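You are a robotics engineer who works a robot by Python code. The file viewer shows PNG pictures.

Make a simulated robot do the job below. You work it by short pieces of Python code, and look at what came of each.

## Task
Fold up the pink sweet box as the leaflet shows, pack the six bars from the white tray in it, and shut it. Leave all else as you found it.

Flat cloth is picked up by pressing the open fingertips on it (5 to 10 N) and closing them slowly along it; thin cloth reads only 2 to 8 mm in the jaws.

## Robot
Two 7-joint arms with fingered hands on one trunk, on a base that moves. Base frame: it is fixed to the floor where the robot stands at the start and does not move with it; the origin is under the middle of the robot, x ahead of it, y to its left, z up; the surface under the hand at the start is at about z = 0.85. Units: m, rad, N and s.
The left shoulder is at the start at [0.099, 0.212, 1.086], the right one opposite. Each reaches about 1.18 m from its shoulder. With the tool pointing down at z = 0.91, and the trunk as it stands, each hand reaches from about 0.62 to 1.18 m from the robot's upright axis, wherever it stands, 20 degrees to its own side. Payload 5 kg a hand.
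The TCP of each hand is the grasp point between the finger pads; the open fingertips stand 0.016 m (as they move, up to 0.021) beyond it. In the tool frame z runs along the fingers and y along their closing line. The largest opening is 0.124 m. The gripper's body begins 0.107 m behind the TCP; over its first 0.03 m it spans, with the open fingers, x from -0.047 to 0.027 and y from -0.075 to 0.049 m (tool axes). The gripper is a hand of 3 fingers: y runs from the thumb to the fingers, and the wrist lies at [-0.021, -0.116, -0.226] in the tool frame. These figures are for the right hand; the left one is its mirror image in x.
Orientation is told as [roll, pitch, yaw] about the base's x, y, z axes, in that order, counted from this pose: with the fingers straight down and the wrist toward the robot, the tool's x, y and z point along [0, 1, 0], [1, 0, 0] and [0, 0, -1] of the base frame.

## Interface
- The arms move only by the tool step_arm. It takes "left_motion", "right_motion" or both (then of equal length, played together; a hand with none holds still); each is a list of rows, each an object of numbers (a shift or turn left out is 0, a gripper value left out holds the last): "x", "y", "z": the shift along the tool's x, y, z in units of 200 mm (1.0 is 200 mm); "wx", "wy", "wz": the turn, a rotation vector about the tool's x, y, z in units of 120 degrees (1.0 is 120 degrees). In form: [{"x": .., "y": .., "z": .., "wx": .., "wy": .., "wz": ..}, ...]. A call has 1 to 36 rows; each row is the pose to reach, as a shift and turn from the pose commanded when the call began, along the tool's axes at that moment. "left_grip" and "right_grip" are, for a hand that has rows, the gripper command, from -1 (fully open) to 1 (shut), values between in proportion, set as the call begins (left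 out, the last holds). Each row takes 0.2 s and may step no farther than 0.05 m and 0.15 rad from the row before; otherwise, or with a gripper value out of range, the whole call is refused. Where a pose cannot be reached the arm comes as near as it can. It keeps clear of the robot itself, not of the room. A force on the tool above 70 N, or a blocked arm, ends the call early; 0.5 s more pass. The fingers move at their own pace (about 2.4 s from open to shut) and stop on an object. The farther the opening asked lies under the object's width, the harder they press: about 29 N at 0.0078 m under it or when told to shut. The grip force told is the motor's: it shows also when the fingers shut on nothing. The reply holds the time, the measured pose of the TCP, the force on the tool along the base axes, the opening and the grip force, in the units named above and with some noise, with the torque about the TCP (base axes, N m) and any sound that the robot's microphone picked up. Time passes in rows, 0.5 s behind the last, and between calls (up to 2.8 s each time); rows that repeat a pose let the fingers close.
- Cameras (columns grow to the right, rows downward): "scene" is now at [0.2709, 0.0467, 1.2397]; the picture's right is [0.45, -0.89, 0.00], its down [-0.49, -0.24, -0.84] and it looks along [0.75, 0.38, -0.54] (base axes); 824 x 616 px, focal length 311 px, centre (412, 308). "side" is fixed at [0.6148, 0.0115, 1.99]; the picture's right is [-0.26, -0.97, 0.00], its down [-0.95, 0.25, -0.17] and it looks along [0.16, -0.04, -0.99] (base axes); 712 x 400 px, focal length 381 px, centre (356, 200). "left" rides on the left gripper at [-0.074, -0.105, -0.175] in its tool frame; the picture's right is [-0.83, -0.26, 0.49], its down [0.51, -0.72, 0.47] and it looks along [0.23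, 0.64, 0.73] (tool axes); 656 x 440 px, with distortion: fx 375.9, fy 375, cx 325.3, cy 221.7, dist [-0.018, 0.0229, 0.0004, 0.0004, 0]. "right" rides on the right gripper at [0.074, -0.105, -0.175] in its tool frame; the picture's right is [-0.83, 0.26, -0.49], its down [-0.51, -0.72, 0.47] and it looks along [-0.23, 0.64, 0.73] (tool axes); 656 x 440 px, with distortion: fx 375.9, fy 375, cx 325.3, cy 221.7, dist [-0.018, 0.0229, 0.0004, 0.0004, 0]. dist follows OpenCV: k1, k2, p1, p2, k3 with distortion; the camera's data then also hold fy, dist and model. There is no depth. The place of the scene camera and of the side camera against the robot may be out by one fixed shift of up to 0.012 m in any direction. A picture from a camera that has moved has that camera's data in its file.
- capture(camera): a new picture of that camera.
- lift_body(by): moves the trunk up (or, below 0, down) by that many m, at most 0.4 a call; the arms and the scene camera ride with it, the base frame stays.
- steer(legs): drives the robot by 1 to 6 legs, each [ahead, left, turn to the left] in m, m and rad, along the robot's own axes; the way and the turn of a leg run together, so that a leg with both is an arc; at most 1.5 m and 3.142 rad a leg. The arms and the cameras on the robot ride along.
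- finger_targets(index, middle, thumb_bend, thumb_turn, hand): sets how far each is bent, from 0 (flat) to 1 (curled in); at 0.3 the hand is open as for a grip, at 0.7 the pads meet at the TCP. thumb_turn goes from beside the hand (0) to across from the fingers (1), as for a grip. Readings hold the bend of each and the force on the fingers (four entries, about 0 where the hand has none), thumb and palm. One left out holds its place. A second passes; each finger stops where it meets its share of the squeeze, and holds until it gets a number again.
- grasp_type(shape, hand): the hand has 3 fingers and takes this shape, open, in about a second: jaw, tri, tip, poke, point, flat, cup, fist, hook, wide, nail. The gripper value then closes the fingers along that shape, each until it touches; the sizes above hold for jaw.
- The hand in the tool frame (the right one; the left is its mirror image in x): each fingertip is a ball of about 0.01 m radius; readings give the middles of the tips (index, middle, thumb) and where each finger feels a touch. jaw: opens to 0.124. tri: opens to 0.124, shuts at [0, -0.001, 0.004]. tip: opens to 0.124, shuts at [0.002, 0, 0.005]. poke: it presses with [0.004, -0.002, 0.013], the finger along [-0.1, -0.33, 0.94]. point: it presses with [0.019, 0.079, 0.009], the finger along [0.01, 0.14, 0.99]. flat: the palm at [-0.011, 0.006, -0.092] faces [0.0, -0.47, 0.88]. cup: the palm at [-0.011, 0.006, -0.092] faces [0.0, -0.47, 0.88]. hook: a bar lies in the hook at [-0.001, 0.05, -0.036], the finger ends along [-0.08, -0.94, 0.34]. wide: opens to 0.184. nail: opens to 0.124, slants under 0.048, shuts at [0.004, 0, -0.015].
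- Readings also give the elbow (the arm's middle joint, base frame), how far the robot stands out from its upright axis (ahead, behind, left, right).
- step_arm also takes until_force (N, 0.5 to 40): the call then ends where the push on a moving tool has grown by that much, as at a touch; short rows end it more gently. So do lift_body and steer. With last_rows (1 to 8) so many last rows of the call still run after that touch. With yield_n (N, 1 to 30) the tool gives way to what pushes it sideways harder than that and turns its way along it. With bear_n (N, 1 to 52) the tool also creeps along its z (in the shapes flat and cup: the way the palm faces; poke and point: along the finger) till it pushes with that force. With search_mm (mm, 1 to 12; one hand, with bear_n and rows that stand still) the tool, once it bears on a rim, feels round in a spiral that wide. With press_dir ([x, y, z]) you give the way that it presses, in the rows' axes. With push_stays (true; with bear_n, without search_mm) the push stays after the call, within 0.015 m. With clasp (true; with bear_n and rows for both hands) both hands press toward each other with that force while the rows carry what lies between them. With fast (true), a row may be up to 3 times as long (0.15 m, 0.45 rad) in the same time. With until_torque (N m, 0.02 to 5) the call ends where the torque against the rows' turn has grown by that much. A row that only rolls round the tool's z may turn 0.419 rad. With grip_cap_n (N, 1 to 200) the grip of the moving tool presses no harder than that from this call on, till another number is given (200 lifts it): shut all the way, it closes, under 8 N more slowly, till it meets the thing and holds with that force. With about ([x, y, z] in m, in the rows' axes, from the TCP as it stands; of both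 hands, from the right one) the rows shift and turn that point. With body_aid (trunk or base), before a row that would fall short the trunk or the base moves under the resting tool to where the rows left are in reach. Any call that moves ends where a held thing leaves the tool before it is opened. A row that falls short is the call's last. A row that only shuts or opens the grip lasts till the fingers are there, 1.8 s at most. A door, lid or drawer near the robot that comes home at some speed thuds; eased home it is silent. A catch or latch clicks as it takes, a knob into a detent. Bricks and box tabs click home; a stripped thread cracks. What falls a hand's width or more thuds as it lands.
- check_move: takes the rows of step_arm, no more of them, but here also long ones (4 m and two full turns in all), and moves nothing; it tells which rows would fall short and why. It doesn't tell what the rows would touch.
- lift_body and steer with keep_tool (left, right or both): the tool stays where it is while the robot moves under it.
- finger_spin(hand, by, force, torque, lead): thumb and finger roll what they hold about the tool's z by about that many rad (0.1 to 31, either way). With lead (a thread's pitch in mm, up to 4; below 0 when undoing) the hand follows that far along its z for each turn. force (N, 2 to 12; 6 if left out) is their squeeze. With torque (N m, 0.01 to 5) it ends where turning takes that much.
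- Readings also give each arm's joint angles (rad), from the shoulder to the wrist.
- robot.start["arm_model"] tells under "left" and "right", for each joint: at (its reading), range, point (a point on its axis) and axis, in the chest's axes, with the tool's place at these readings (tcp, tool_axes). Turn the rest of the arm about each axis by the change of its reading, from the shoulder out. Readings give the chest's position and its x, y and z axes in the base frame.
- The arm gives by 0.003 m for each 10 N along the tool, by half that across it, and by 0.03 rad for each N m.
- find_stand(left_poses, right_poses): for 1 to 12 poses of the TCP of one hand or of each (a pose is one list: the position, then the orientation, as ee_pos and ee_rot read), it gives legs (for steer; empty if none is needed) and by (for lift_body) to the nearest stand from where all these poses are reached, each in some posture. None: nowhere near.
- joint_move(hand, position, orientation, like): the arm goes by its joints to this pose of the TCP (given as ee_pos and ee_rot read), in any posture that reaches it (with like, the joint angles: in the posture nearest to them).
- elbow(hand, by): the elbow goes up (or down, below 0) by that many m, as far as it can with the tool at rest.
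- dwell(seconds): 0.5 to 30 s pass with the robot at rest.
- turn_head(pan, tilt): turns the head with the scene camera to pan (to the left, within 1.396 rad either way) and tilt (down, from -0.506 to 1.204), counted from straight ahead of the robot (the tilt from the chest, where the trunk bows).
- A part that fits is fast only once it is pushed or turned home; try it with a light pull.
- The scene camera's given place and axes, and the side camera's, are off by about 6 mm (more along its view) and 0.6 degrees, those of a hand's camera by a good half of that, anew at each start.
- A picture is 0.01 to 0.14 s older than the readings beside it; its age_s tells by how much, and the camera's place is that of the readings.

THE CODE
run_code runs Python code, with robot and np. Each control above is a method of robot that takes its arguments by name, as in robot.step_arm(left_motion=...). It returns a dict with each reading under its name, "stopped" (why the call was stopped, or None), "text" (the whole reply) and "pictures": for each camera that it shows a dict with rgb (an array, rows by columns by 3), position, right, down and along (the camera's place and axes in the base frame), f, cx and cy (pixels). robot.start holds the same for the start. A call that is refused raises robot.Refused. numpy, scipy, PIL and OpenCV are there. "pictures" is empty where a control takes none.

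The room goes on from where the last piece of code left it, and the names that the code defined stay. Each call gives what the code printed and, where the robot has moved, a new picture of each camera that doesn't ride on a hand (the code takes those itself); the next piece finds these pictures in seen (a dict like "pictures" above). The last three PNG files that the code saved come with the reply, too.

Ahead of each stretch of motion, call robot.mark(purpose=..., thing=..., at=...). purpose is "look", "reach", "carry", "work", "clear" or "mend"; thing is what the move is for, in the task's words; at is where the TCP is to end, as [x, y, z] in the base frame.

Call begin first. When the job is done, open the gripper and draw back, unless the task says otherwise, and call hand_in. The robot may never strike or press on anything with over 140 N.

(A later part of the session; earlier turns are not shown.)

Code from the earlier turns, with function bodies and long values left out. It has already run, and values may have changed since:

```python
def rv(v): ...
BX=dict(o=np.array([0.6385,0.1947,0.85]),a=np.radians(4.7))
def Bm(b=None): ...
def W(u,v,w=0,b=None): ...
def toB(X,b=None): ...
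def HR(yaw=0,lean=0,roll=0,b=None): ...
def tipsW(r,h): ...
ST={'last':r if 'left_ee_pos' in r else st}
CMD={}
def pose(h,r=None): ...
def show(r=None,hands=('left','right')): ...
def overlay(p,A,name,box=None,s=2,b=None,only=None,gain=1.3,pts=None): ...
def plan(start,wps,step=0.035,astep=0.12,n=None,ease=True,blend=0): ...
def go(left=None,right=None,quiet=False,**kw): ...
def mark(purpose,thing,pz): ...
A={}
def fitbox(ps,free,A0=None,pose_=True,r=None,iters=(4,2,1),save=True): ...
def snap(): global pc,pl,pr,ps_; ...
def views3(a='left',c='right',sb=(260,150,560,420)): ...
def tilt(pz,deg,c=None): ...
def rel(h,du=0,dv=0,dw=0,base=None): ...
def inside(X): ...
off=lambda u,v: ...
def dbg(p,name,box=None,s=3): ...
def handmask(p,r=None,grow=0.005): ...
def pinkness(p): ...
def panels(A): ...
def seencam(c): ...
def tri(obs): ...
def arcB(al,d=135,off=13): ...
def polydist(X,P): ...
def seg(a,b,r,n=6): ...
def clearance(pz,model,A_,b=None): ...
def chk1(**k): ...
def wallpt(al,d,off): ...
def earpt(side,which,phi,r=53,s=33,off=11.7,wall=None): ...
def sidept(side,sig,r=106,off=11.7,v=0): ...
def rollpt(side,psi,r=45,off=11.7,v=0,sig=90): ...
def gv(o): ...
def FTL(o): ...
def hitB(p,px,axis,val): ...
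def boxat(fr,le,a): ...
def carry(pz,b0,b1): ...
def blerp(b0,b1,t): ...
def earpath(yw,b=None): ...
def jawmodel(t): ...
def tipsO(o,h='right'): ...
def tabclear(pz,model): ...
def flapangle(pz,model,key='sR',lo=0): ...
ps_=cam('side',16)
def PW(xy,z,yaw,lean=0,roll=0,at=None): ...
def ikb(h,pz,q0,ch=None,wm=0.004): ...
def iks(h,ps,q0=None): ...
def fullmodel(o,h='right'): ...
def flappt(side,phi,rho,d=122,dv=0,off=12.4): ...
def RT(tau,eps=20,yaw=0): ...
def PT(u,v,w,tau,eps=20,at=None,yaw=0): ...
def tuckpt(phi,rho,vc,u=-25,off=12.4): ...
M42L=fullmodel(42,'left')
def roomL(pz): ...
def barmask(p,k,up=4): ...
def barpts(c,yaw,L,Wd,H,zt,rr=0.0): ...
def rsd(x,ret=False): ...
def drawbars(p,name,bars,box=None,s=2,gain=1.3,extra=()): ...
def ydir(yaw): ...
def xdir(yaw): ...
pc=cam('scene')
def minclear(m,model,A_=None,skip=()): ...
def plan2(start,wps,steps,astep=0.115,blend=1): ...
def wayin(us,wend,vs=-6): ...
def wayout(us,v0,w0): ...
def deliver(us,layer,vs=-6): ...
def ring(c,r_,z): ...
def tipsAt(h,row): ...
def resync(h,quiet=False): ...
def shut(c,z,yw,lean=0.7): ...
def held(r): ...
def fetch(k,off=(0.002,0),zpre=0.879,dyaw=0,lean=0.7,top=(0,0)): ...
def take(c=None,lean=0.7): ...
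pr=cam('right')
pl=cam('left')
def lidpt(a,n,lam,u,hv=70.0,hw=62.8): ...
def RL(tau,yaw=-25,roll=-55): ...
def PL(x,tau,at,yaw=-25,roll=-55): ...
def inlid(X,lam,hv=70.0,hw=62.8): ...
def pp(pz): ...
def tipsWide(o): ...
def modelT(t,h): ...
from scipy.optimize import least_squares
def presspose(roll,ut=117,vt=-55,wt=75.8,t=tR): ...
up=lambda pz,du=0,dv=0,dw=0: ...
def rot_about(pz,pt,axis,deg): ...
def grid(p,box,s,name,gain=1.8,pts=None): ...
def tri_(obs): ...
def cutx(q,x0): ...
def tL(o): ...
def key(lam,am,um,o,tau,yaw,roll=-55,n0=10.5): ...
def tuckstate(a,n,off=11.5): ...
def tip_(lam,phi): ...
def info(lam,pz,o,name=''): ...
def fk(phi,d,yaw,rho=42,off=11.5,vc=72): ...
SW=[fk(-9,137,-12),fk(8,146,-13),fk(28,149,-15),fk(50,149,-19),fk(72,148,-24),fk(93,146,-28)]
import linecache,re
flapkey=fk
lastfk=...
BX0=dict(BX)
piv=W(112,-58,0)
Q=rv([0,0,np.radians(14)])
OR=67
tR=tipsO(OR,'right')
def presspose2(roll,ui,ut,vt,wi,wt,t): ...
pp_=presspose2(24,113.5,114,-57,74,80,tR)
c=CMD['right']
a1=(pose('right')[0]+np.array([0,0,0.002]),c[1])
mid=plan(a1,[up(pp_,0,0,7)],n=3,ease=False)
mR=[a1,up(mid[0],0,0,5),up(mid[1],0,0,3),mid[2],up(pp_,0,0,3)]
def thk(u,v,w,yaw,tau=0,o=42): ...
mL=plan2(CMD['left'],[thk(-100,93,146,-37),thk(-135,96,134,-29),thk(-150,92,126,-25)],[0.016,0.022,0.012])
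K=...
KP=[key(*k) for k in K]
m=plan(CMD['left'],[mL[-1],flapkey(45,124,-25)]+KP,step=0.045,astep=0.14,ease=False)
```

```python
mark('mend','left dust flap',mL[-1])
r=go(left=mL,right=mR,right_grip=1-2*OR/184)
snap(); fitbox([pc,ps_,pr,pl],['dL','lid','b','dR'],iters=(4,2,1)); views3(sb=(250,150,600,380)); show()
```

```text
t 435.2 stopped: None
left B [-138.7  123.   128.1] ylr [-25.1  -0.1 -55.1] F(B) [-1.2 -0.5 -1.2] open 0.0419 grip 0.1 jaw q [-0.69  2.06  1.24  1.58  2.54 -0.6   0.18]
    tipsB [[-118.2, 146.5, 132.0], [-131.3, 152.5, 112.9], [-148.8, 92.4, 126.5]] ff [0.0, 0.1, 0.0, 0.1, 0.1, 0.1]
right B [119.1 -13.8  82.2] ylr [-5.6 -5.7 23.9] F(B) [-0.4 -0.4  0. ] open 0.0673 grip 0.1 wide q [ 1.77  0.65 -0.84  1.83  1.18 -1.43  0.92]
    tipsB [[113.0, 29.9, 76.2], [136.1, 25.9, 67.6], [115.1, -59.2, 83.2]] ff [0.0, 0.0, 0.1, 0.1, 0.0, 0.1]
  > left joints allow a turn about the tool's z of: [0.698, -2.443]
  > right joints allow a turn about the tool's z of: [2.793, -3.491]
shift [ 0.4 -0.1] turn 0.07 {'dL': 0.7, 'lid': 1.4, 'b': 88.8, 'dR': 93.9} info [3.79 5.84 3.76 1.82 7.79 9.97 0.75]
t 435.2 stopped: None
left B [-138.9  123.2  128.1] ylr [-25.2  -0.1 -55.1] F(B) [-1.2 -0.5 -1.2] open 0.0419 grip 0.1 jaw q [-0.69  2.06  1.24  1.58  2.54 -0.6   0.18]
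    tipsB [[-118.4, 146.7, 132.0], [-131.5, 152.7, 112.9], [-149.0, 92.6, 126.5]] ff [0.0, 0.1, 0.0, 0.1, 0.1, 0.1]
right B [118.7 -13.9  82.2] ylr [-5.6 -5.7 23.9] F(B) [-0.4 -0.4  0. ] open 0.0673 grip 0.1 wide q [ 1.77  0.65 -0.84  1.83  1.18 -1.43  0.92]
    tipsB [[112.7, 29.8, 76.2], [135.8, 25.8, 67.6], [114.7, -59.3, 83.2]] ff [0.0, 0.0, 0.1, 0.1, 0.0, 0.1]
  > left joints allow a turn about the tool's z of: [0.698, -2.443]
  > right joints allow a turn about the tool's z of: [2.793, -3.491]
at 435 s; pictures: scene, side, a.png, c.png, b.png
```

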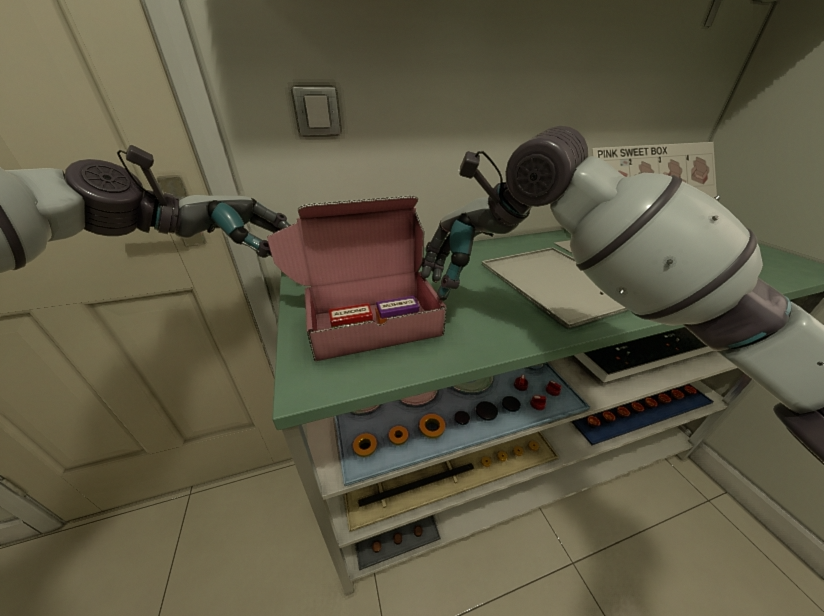

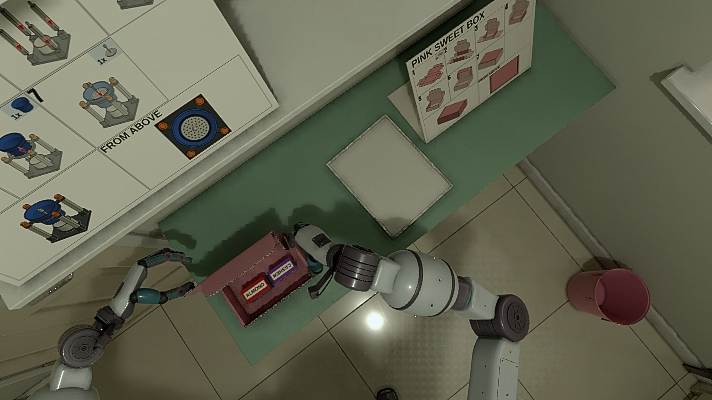

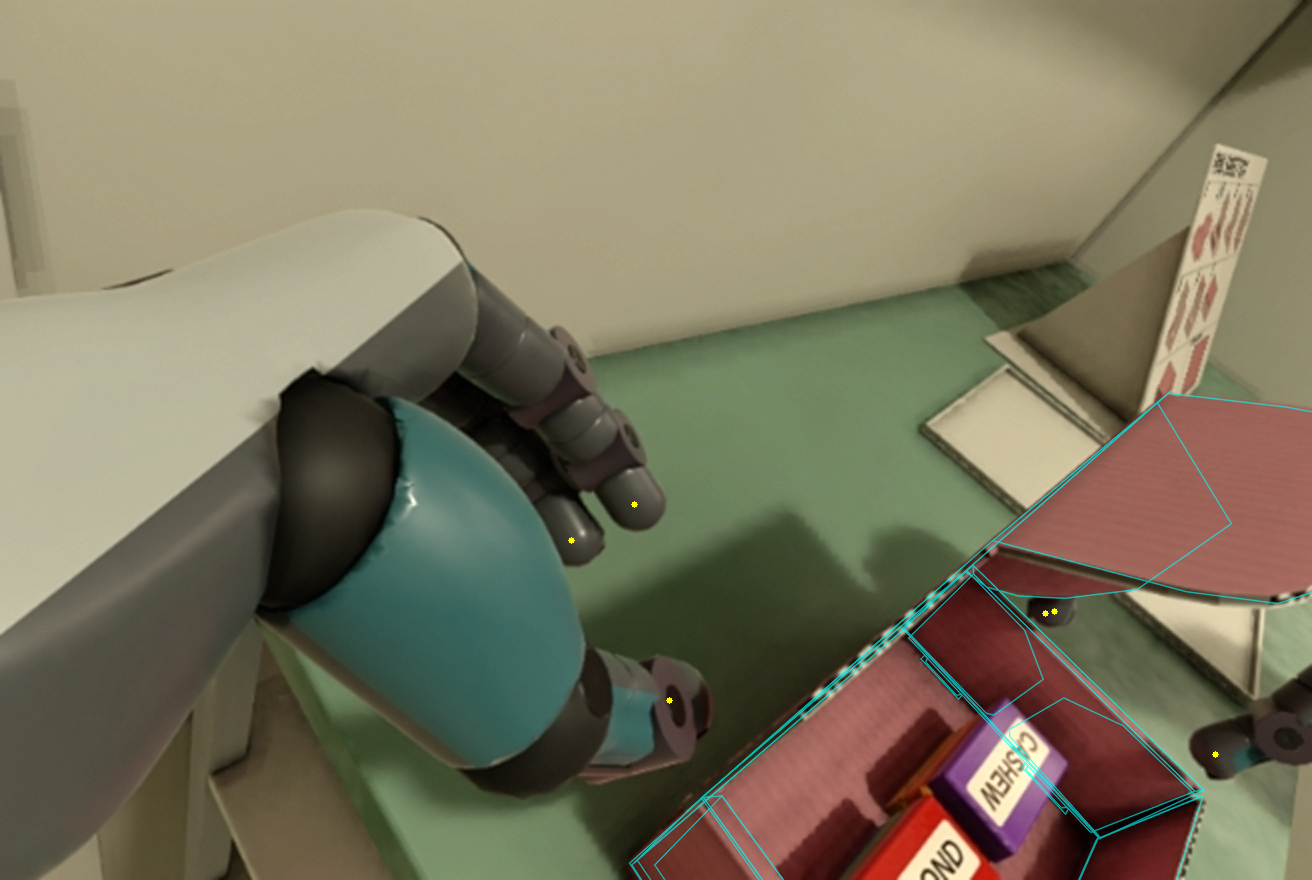

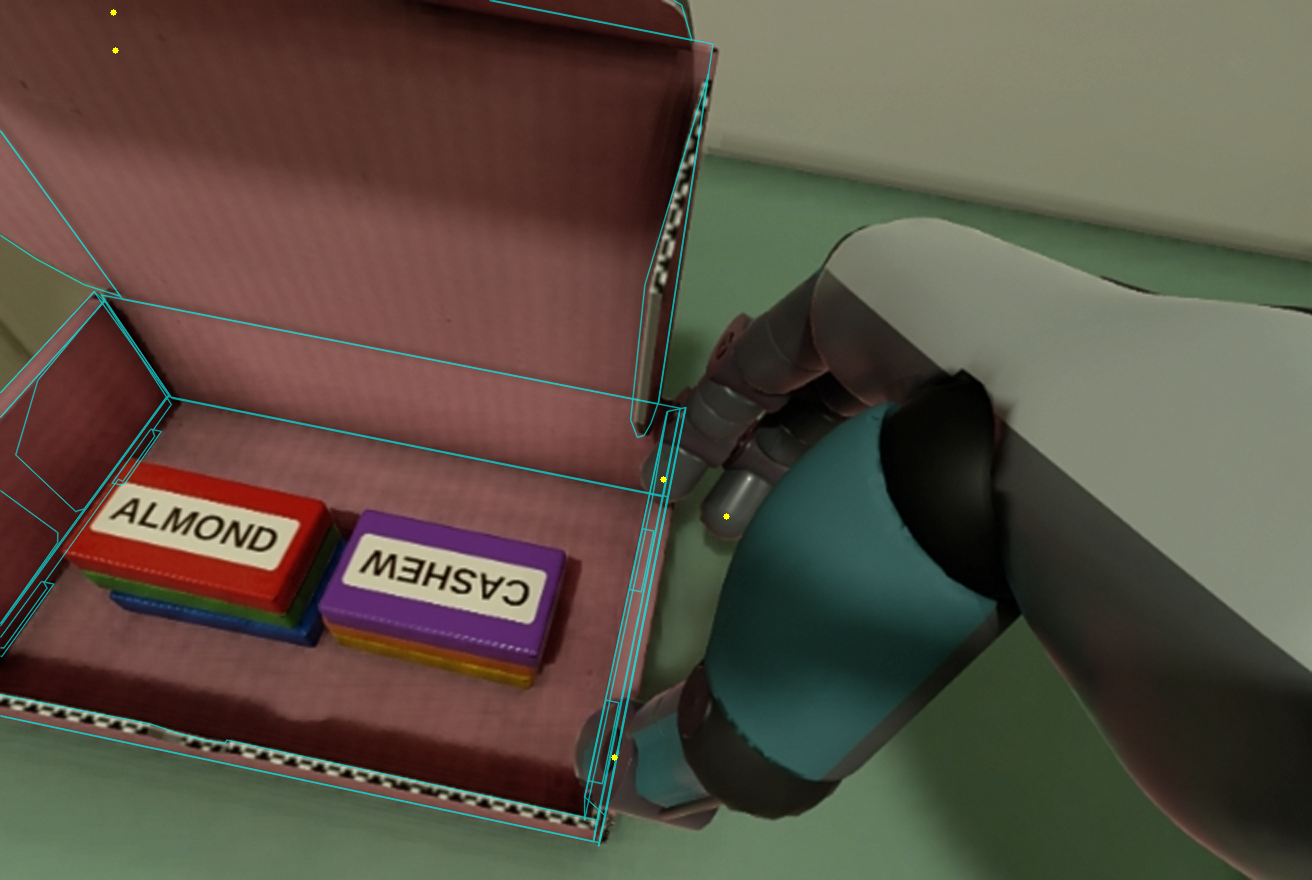

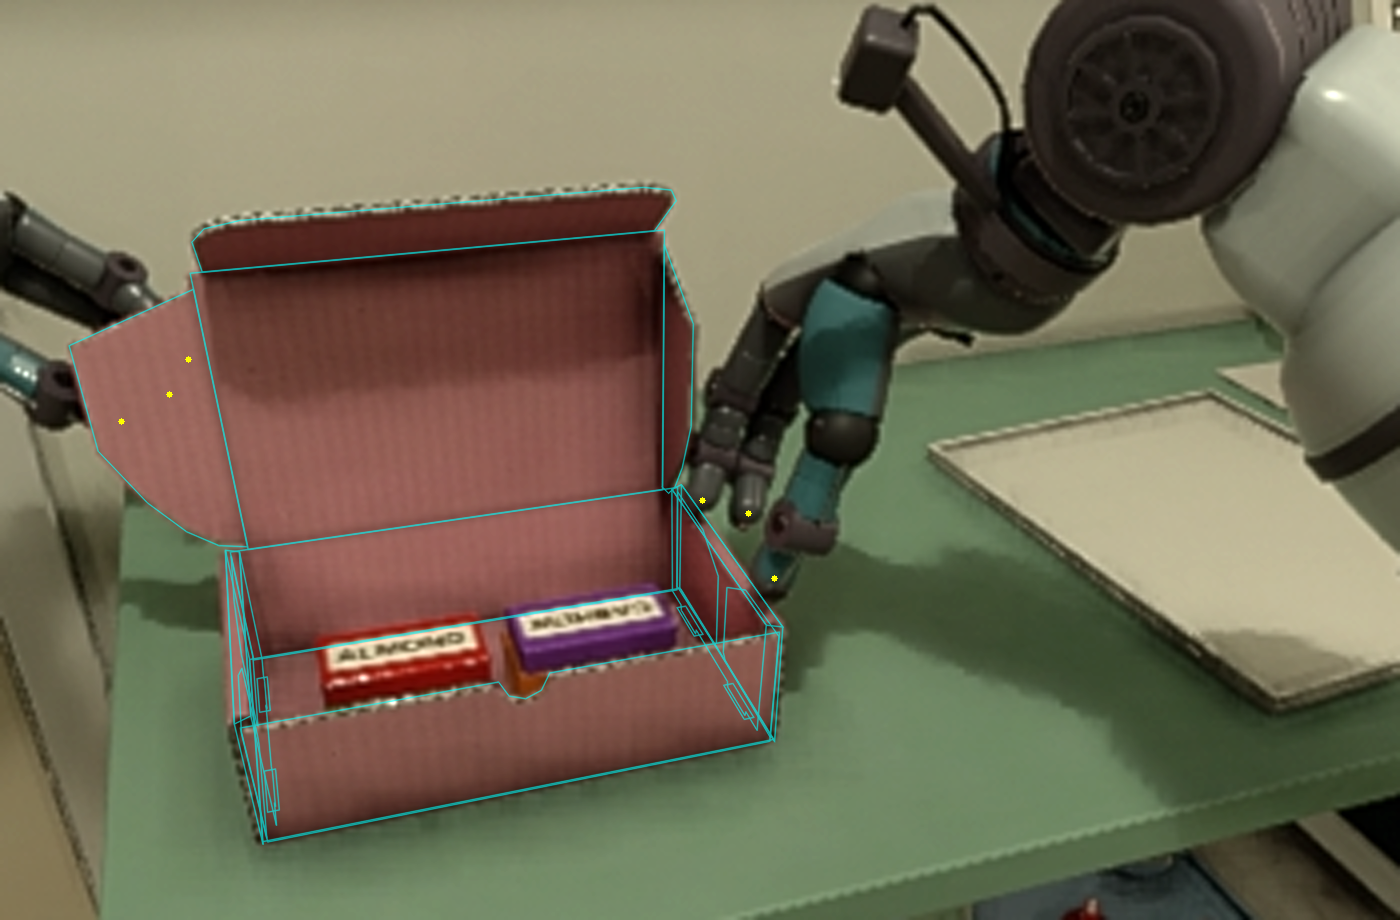

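```python
resync('right')
c=CMD['right']; e=up(c,0,0,-4)
dirW=Bm()@np.array([-np.sin(np.radians(4)),0,-np.cos(np.radians(4))])
mark('work','pink sweet box',e)
r=go(right=[up(c,0,0,-2),e,e,e,e],bear_n=30,press_dir=[float(x) for x in c[1].T@dirW],push_stays=True)
snap(); fitbox([pc,ps_,pr,pl],['dL','lid','b'],iters=(2,1)); overlay(pr,A,'c.png',pts=tipsW(r,'right')); print(r['right_wrist_torque'])
```

```text
right cmd [119.3 -13.3  82.3] [-5.3 -5.7 24. ] meas [118.7 -13.9  82.2] [-5.6 -5.7 23.9]
t 436.4 stopped: None
right B [119.1 -13.3  77.1] ylr [-5.8 -3.1 24.4] F(B) [ 1.   0.5 26.5] open 0.066 grip 0.0 wide q [ 1.74  0.66 -0.83  1.85  1.14 -1.38  0.92]
    tipsB [[112.7, 28.7, 75.2], [136.2, 27.0, 64.2], [114.7, -56.8, 76.4]] ff [25.3, 0.0, 0.0, 0.0, 0.0, 0.0]
  > right_touch: [[0.0038, 0.0448, 0.0139], -, -]
  > right joints allow a turn about the tool's z of: [2.793, -3.491]
shift [ 0.3 -0. ] turn 0.09 {'dL': 0.6, 'lid': 0.9, 'b': 89.4} info [3.75 5.61 3.22 0.53 7.36 9.72]
[0.51, -1.05, -0.08]
at 436 s; pictures: scene, side, c.png
```

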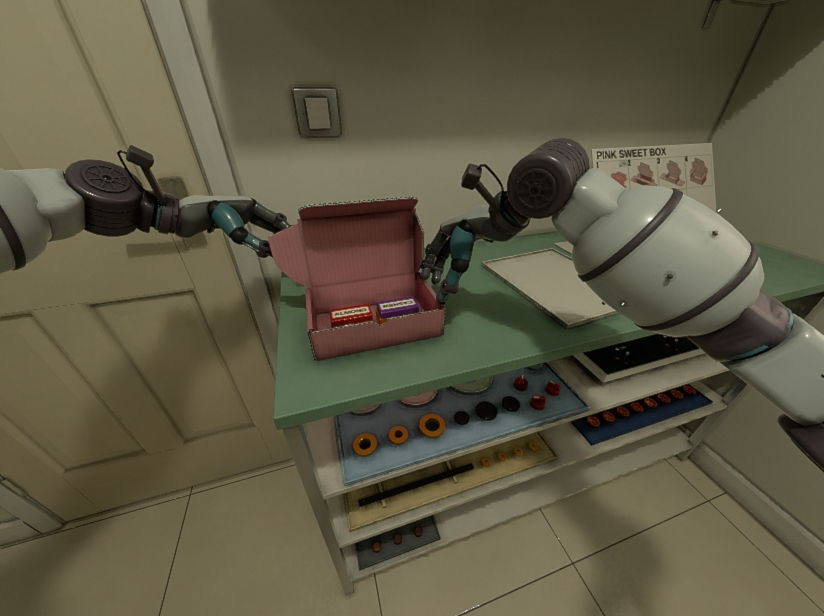

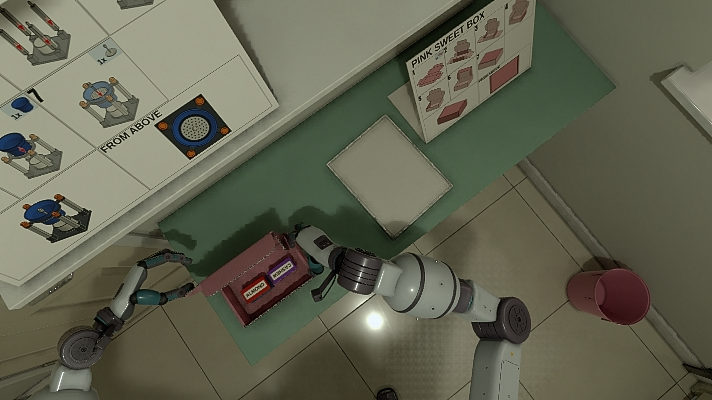

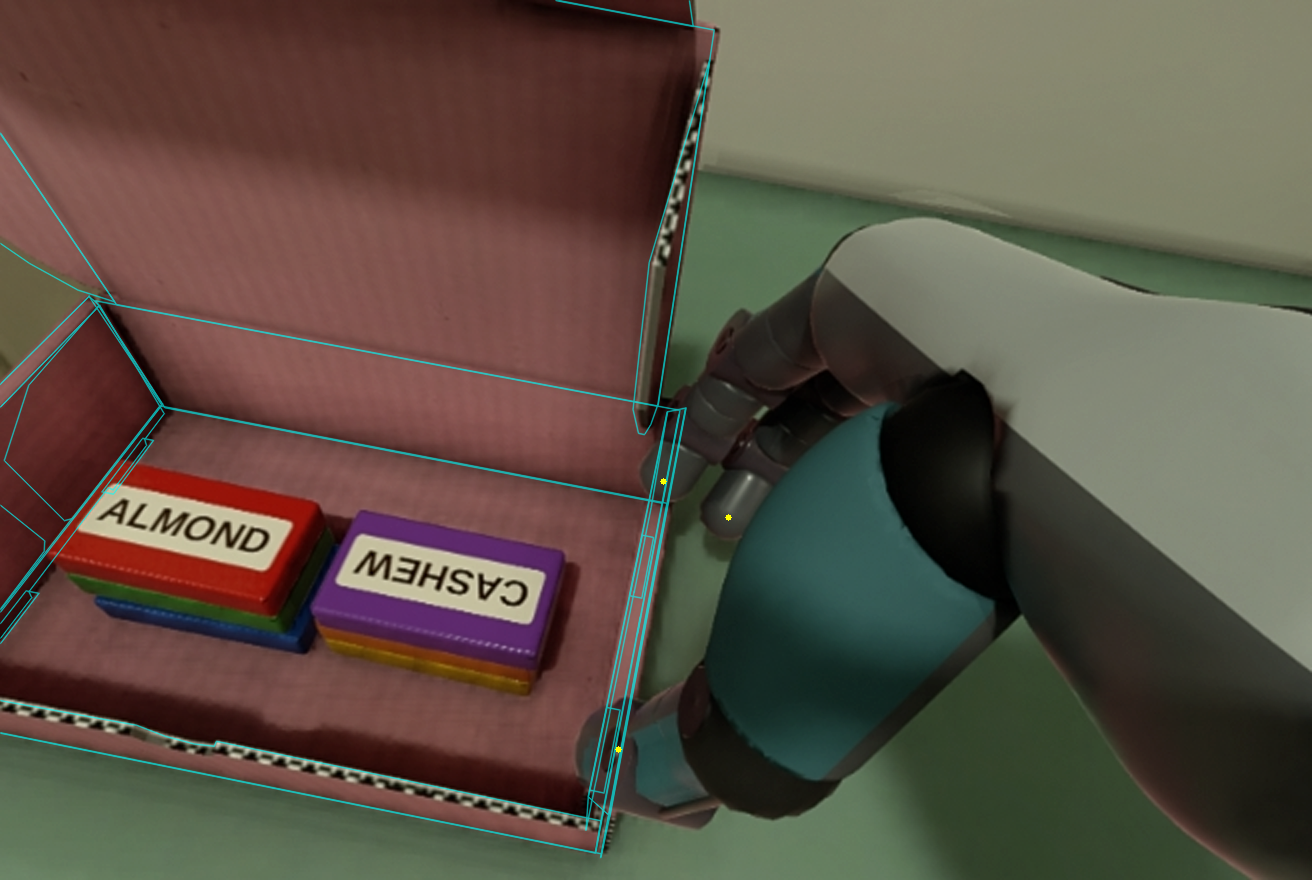

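```python
resync('right')
c=CMD['right']; ctr=c[0]
e1=rot_about(c,ctr,Bm()[:,0],1.2); e=rot_about(c,ctr,Bm()[:,0],2.3)
mark('work','pink sweet box',pose('right')[0])
r=go(right=[e1,e,e],bear_n=30,press_dir=[float(x) for x in c[1].T@dirW],push_stays=True)
print(np.array(r['right_wrist_torque'])@Bm())
```

```text
right cmd [117.8 -13.6  60.6] [-5.4 -5.7 24. ] meas [118.8 -13.4  77.1] [-5.8 -3.1 24.4]
t 437.6 stopped: None
right B [120.8 -13.7  77.3] ylr [-5.1 -2.1 24.7] F(B) [ 5.2 -0.5 28.1] open 0.0671 grip 0.1 wide q [ 1.73  0.67 -0.82  1.86  1.14 -1.36  0.9 ]
    tipsB [[115.2, 29.2, 74.9], [137.4, 27.0, 65.1], [114.0, -57.1, 76.3]] ff [17.5, 0.0, 0.0, 0.0, 11.1, 0.0]
  > right_touch: [[0.0042, 0.0462, 0.0158], -, [-0.0034, -0.0478, 0.0151]]
  > right joints allow a turn about the tool's z of: [2.793, -3.491]
[0.349 0.12  0.05 ]
at 438 s; pictures: scene, side
```

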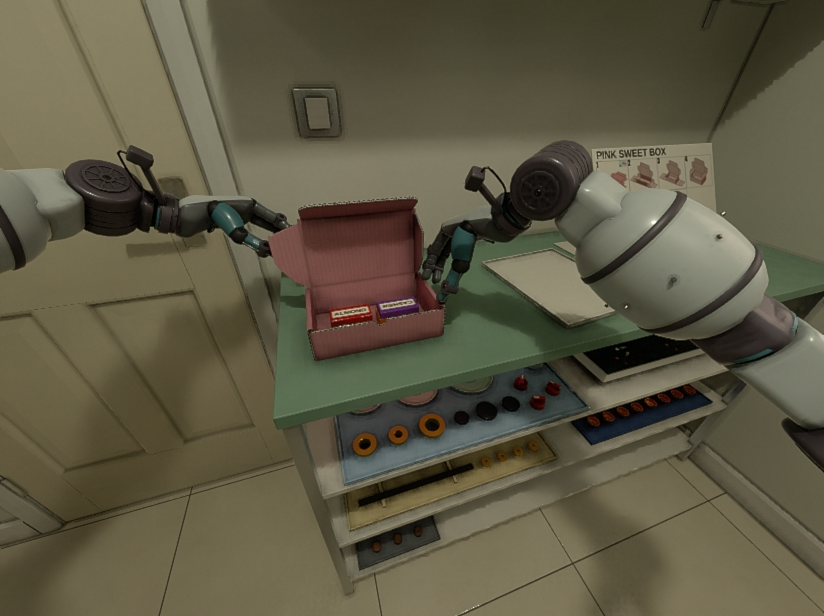

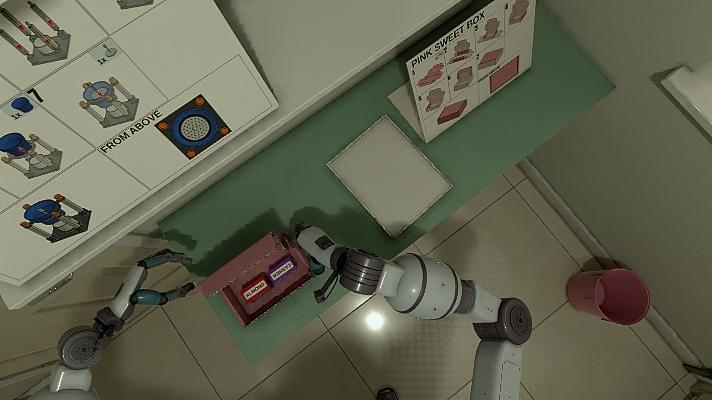

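```python
resync('left')
SW=[flapkey(0,125,-25,44,vc=70),flapkey(15,124,-25,44,vc=69),flapkey(30,123,-25,44,vc=69),flapkey(48,124,-25,44,vc=69)]
mL=plan2(CMD['left'],SW,[0.008,0.007,0.007,0.008],blend=1)
print(len(mL),chk1(left=mL))
mark('work','left dust flap',mL[-1])
r=go(left=mL,quiet=True); show()
snap(); A['dL']=45; fitbox([pc,ps_,pr,pl],['dL','lid','b'],iters=(6,3,1)); views3(sb=(250,150,600,380))
```

```text
left cmd [-139.6  122.9  128.2] [-25.2  -0.  -55. ] meas [-139.9  121.   129.7] [-25.3   0.1 -55.1]
8 every row is in reach
t 439.7 stopped: None
left B [-133.7   74.9  127.3] ylr [-25.3   0.1 -55.1] F(B) [-2.3  3.6  0.1] open 0.0416 grip 0.1 jaw q [-0.63  2.    1.19  1.73  2.47 -0.53  0.26]
    tipsB [[-113.1, 98.4, 131.2], [-126.3, 104.4, 112.2], [-145.0, 45.0, 125.2]] ff [0.0, 0.0, 0.0, 0.0, 3.3, 0.0]
right B [117.8 -14.3  76.1] ylr [-4.9 -3.1 24.7] F(B) [ 2.9  1.7 27.5] open 0.0667 grip 0.0 wide q [ 1.73  0.67 -0.83  1.85  1.15 -1.38  0.9 ]
    tipsB [[110.5, 29.5, 72.9], [134.2, 26.3, 63.2], [113.5, -58.1, 75.3]] ff [12.1, 0.1, 0.0, 0.0, 15.8, 0.0]
  > left_touch: [-, -, [-0.003, -0.0367, 0.0172]]
  > right_touch: [[0.0075, 0.0463, 0.0154], -, [-0.0062, -0.0482, 0.0148]]
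  > left joints allow a turn about the tool's z of: [0.698, -2.967]
shift [-3.3 -5.1] turn 1.87 {'dL': -10.3, 'lid': -4.9, 'b': 103.7} info [3.44 4.54 2.15 0.28 6.09 8.02]
at 440 s; pictures: scene, side, a.png, c.png, b.png
```

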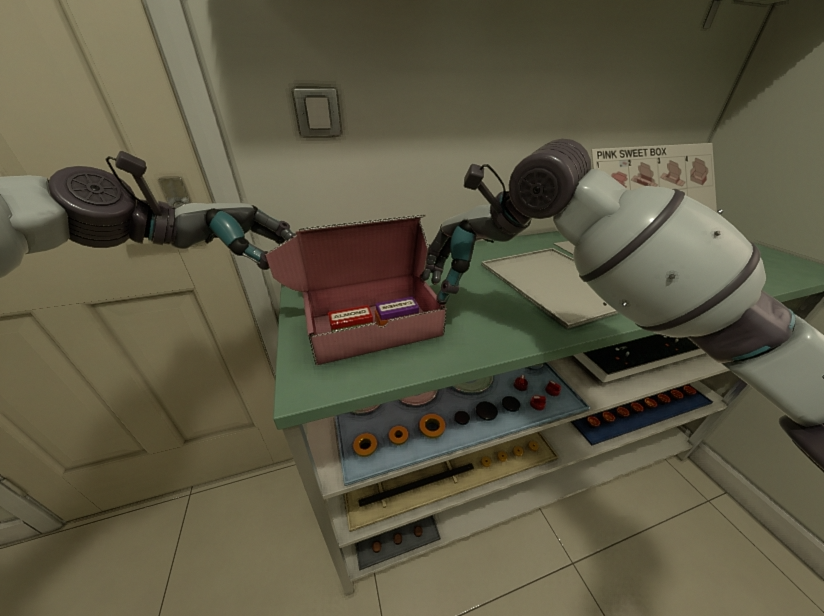

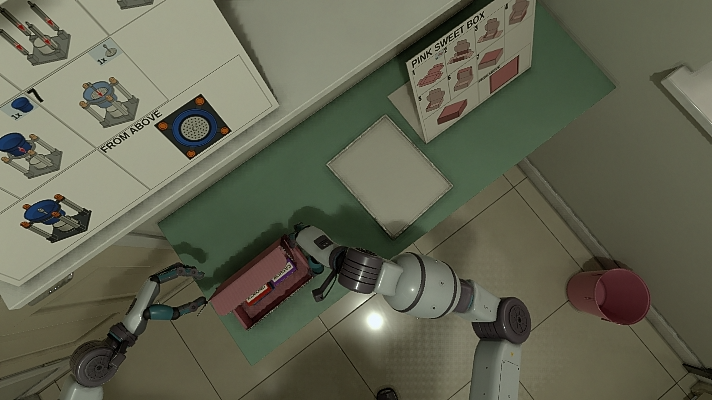

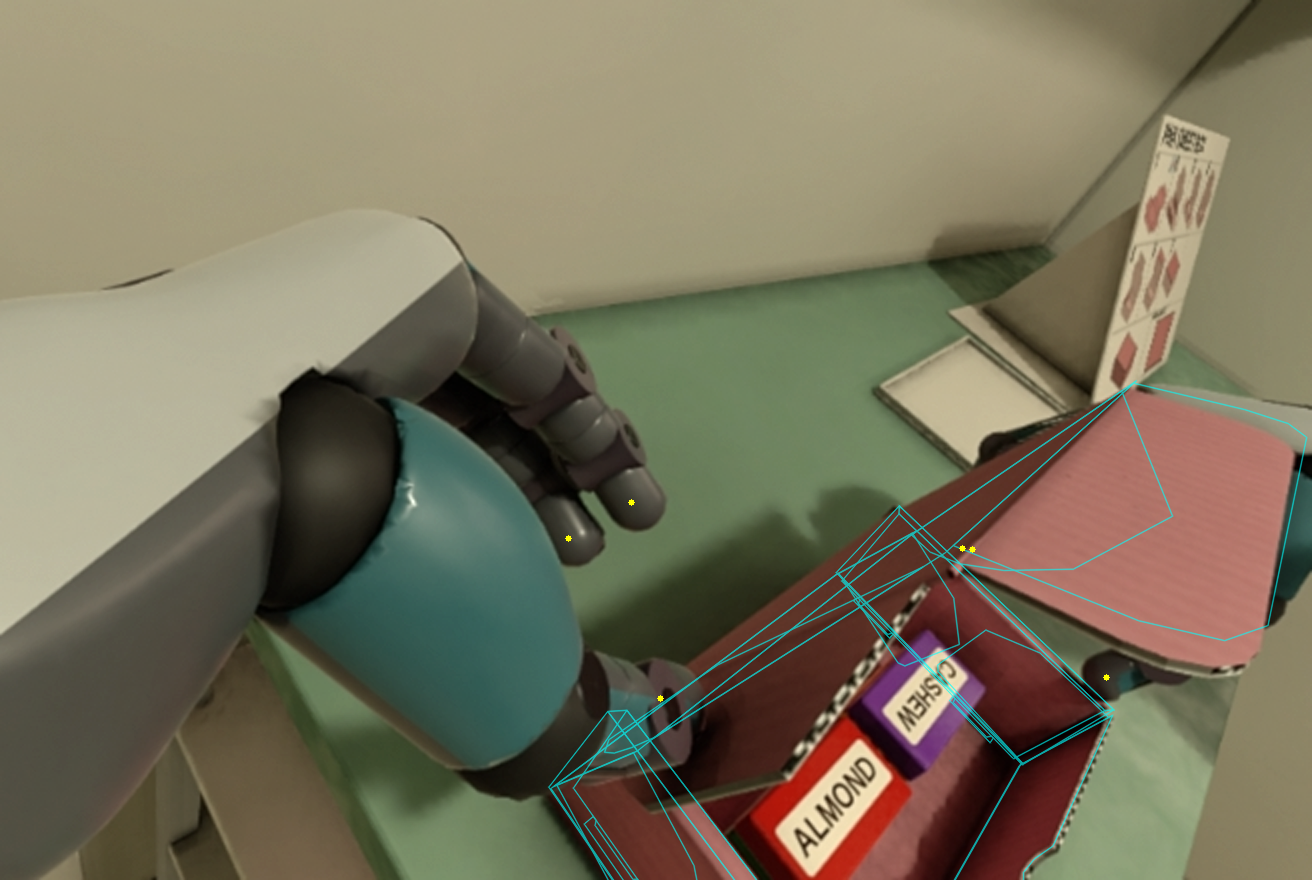

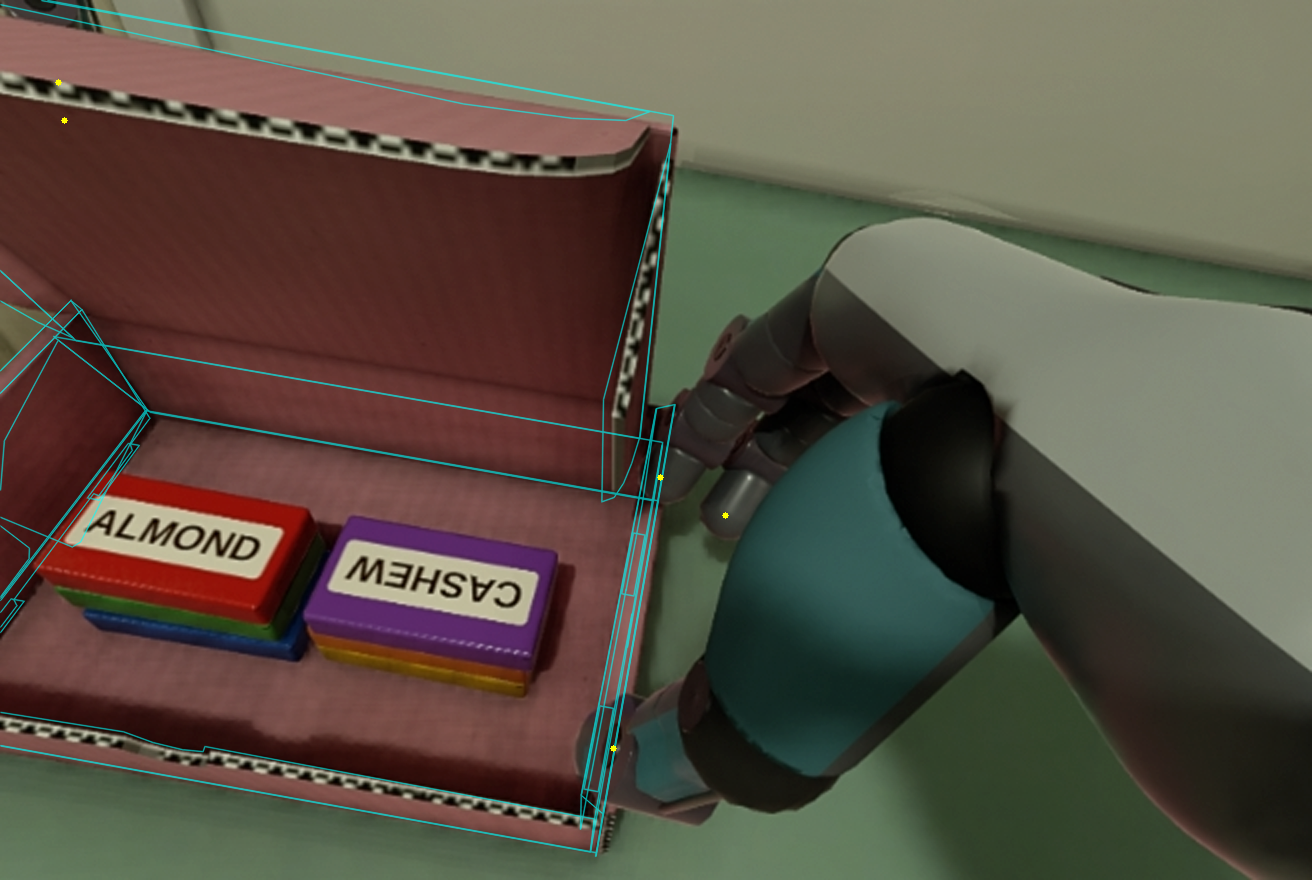

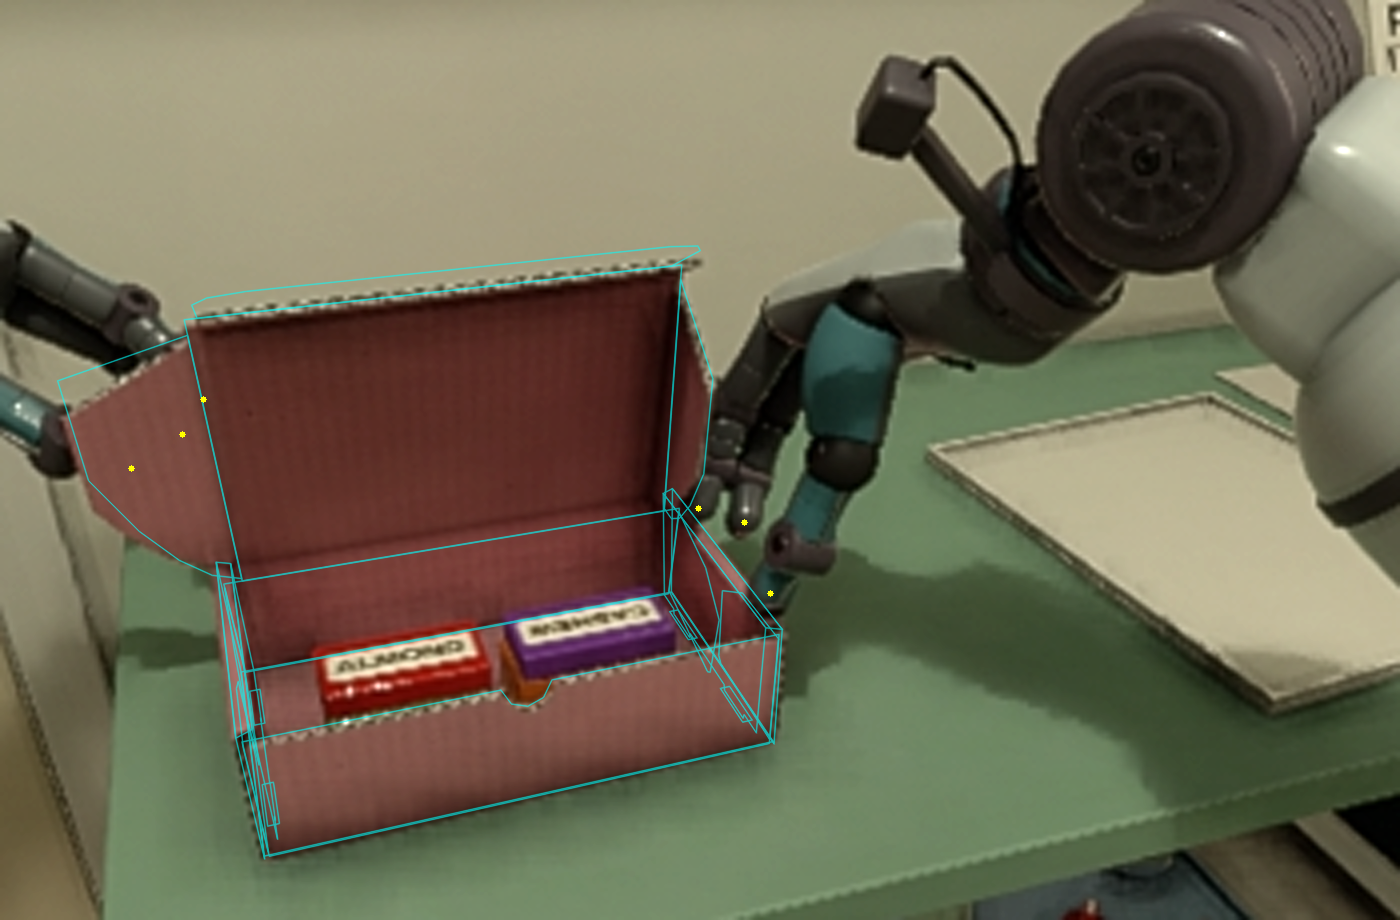

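```python
A.update(b=90.5,lid=17,dL=18,tuck=55.5,dR=93)
fitbox([pc,ps_,pr,pl],['dL','lid','tuck'],iters=(4,2,1)); views3(sb=(250,150,600,380)); show()
r=ST['last']; pL,RLm=pose('left'); print(toB(pL+RLm@np.array(r['left_touch'][2])))
```

```text
shift [ 0.2 -0.8] turn 0.52 {'dL': 18.5, 'lid': 15.1, 'tuck': 55.1} info [3.57 5.69 2.5  0.28 8.82 2.22]
t 439.7 stopped: None
left B [-127.1   86.2  127.3] ylr [-27.7   0.1 -55.1] F(B) [-2.2  3.7  0.1] open 0.0416 grip 0.1 jaw q [-0.63  2.    1.19  1.73  2.47 -0.53  0.26]
    tipsB [[-105.6, 108.8, 131.2], [-118.5, 115.3, 112.2], [-139.6, 56.7, 125.2]] ff [0.0, 0.0, 0.0, 0.0, 3.3, 0.0]
right B [120.5 -13.4  76.1] ylr [-7.3 -3.1 24.7] F(B) [ 3.   1.6 27.5] open 0.0667 grip 0.0 wide q [ 1.73  0.67 -0.83  1.85  1.15 -1.38  0.9 ]
    tipsB [[115.0, 30.6, 72.9], [138.6, 26.4, 63.2], [114.3, -57.0, 75.3]] ff [12.1, 0.1, 0.0, 0.0, 15.8, 0.0]
  > left_touch: [-, -, [-0.003, -0.0367, 0.0172]]
  > right_touch: [[0.0075, 0.0463, 0.0154], -, [-0.0062, -0.0482, 0.0148]]
  > left joints allow a turn about the tool's z of: [0.698, -2.967]
[-130.131   46.334  119.879]
at 440 s; pictures: a.png, c.png, b.png
```

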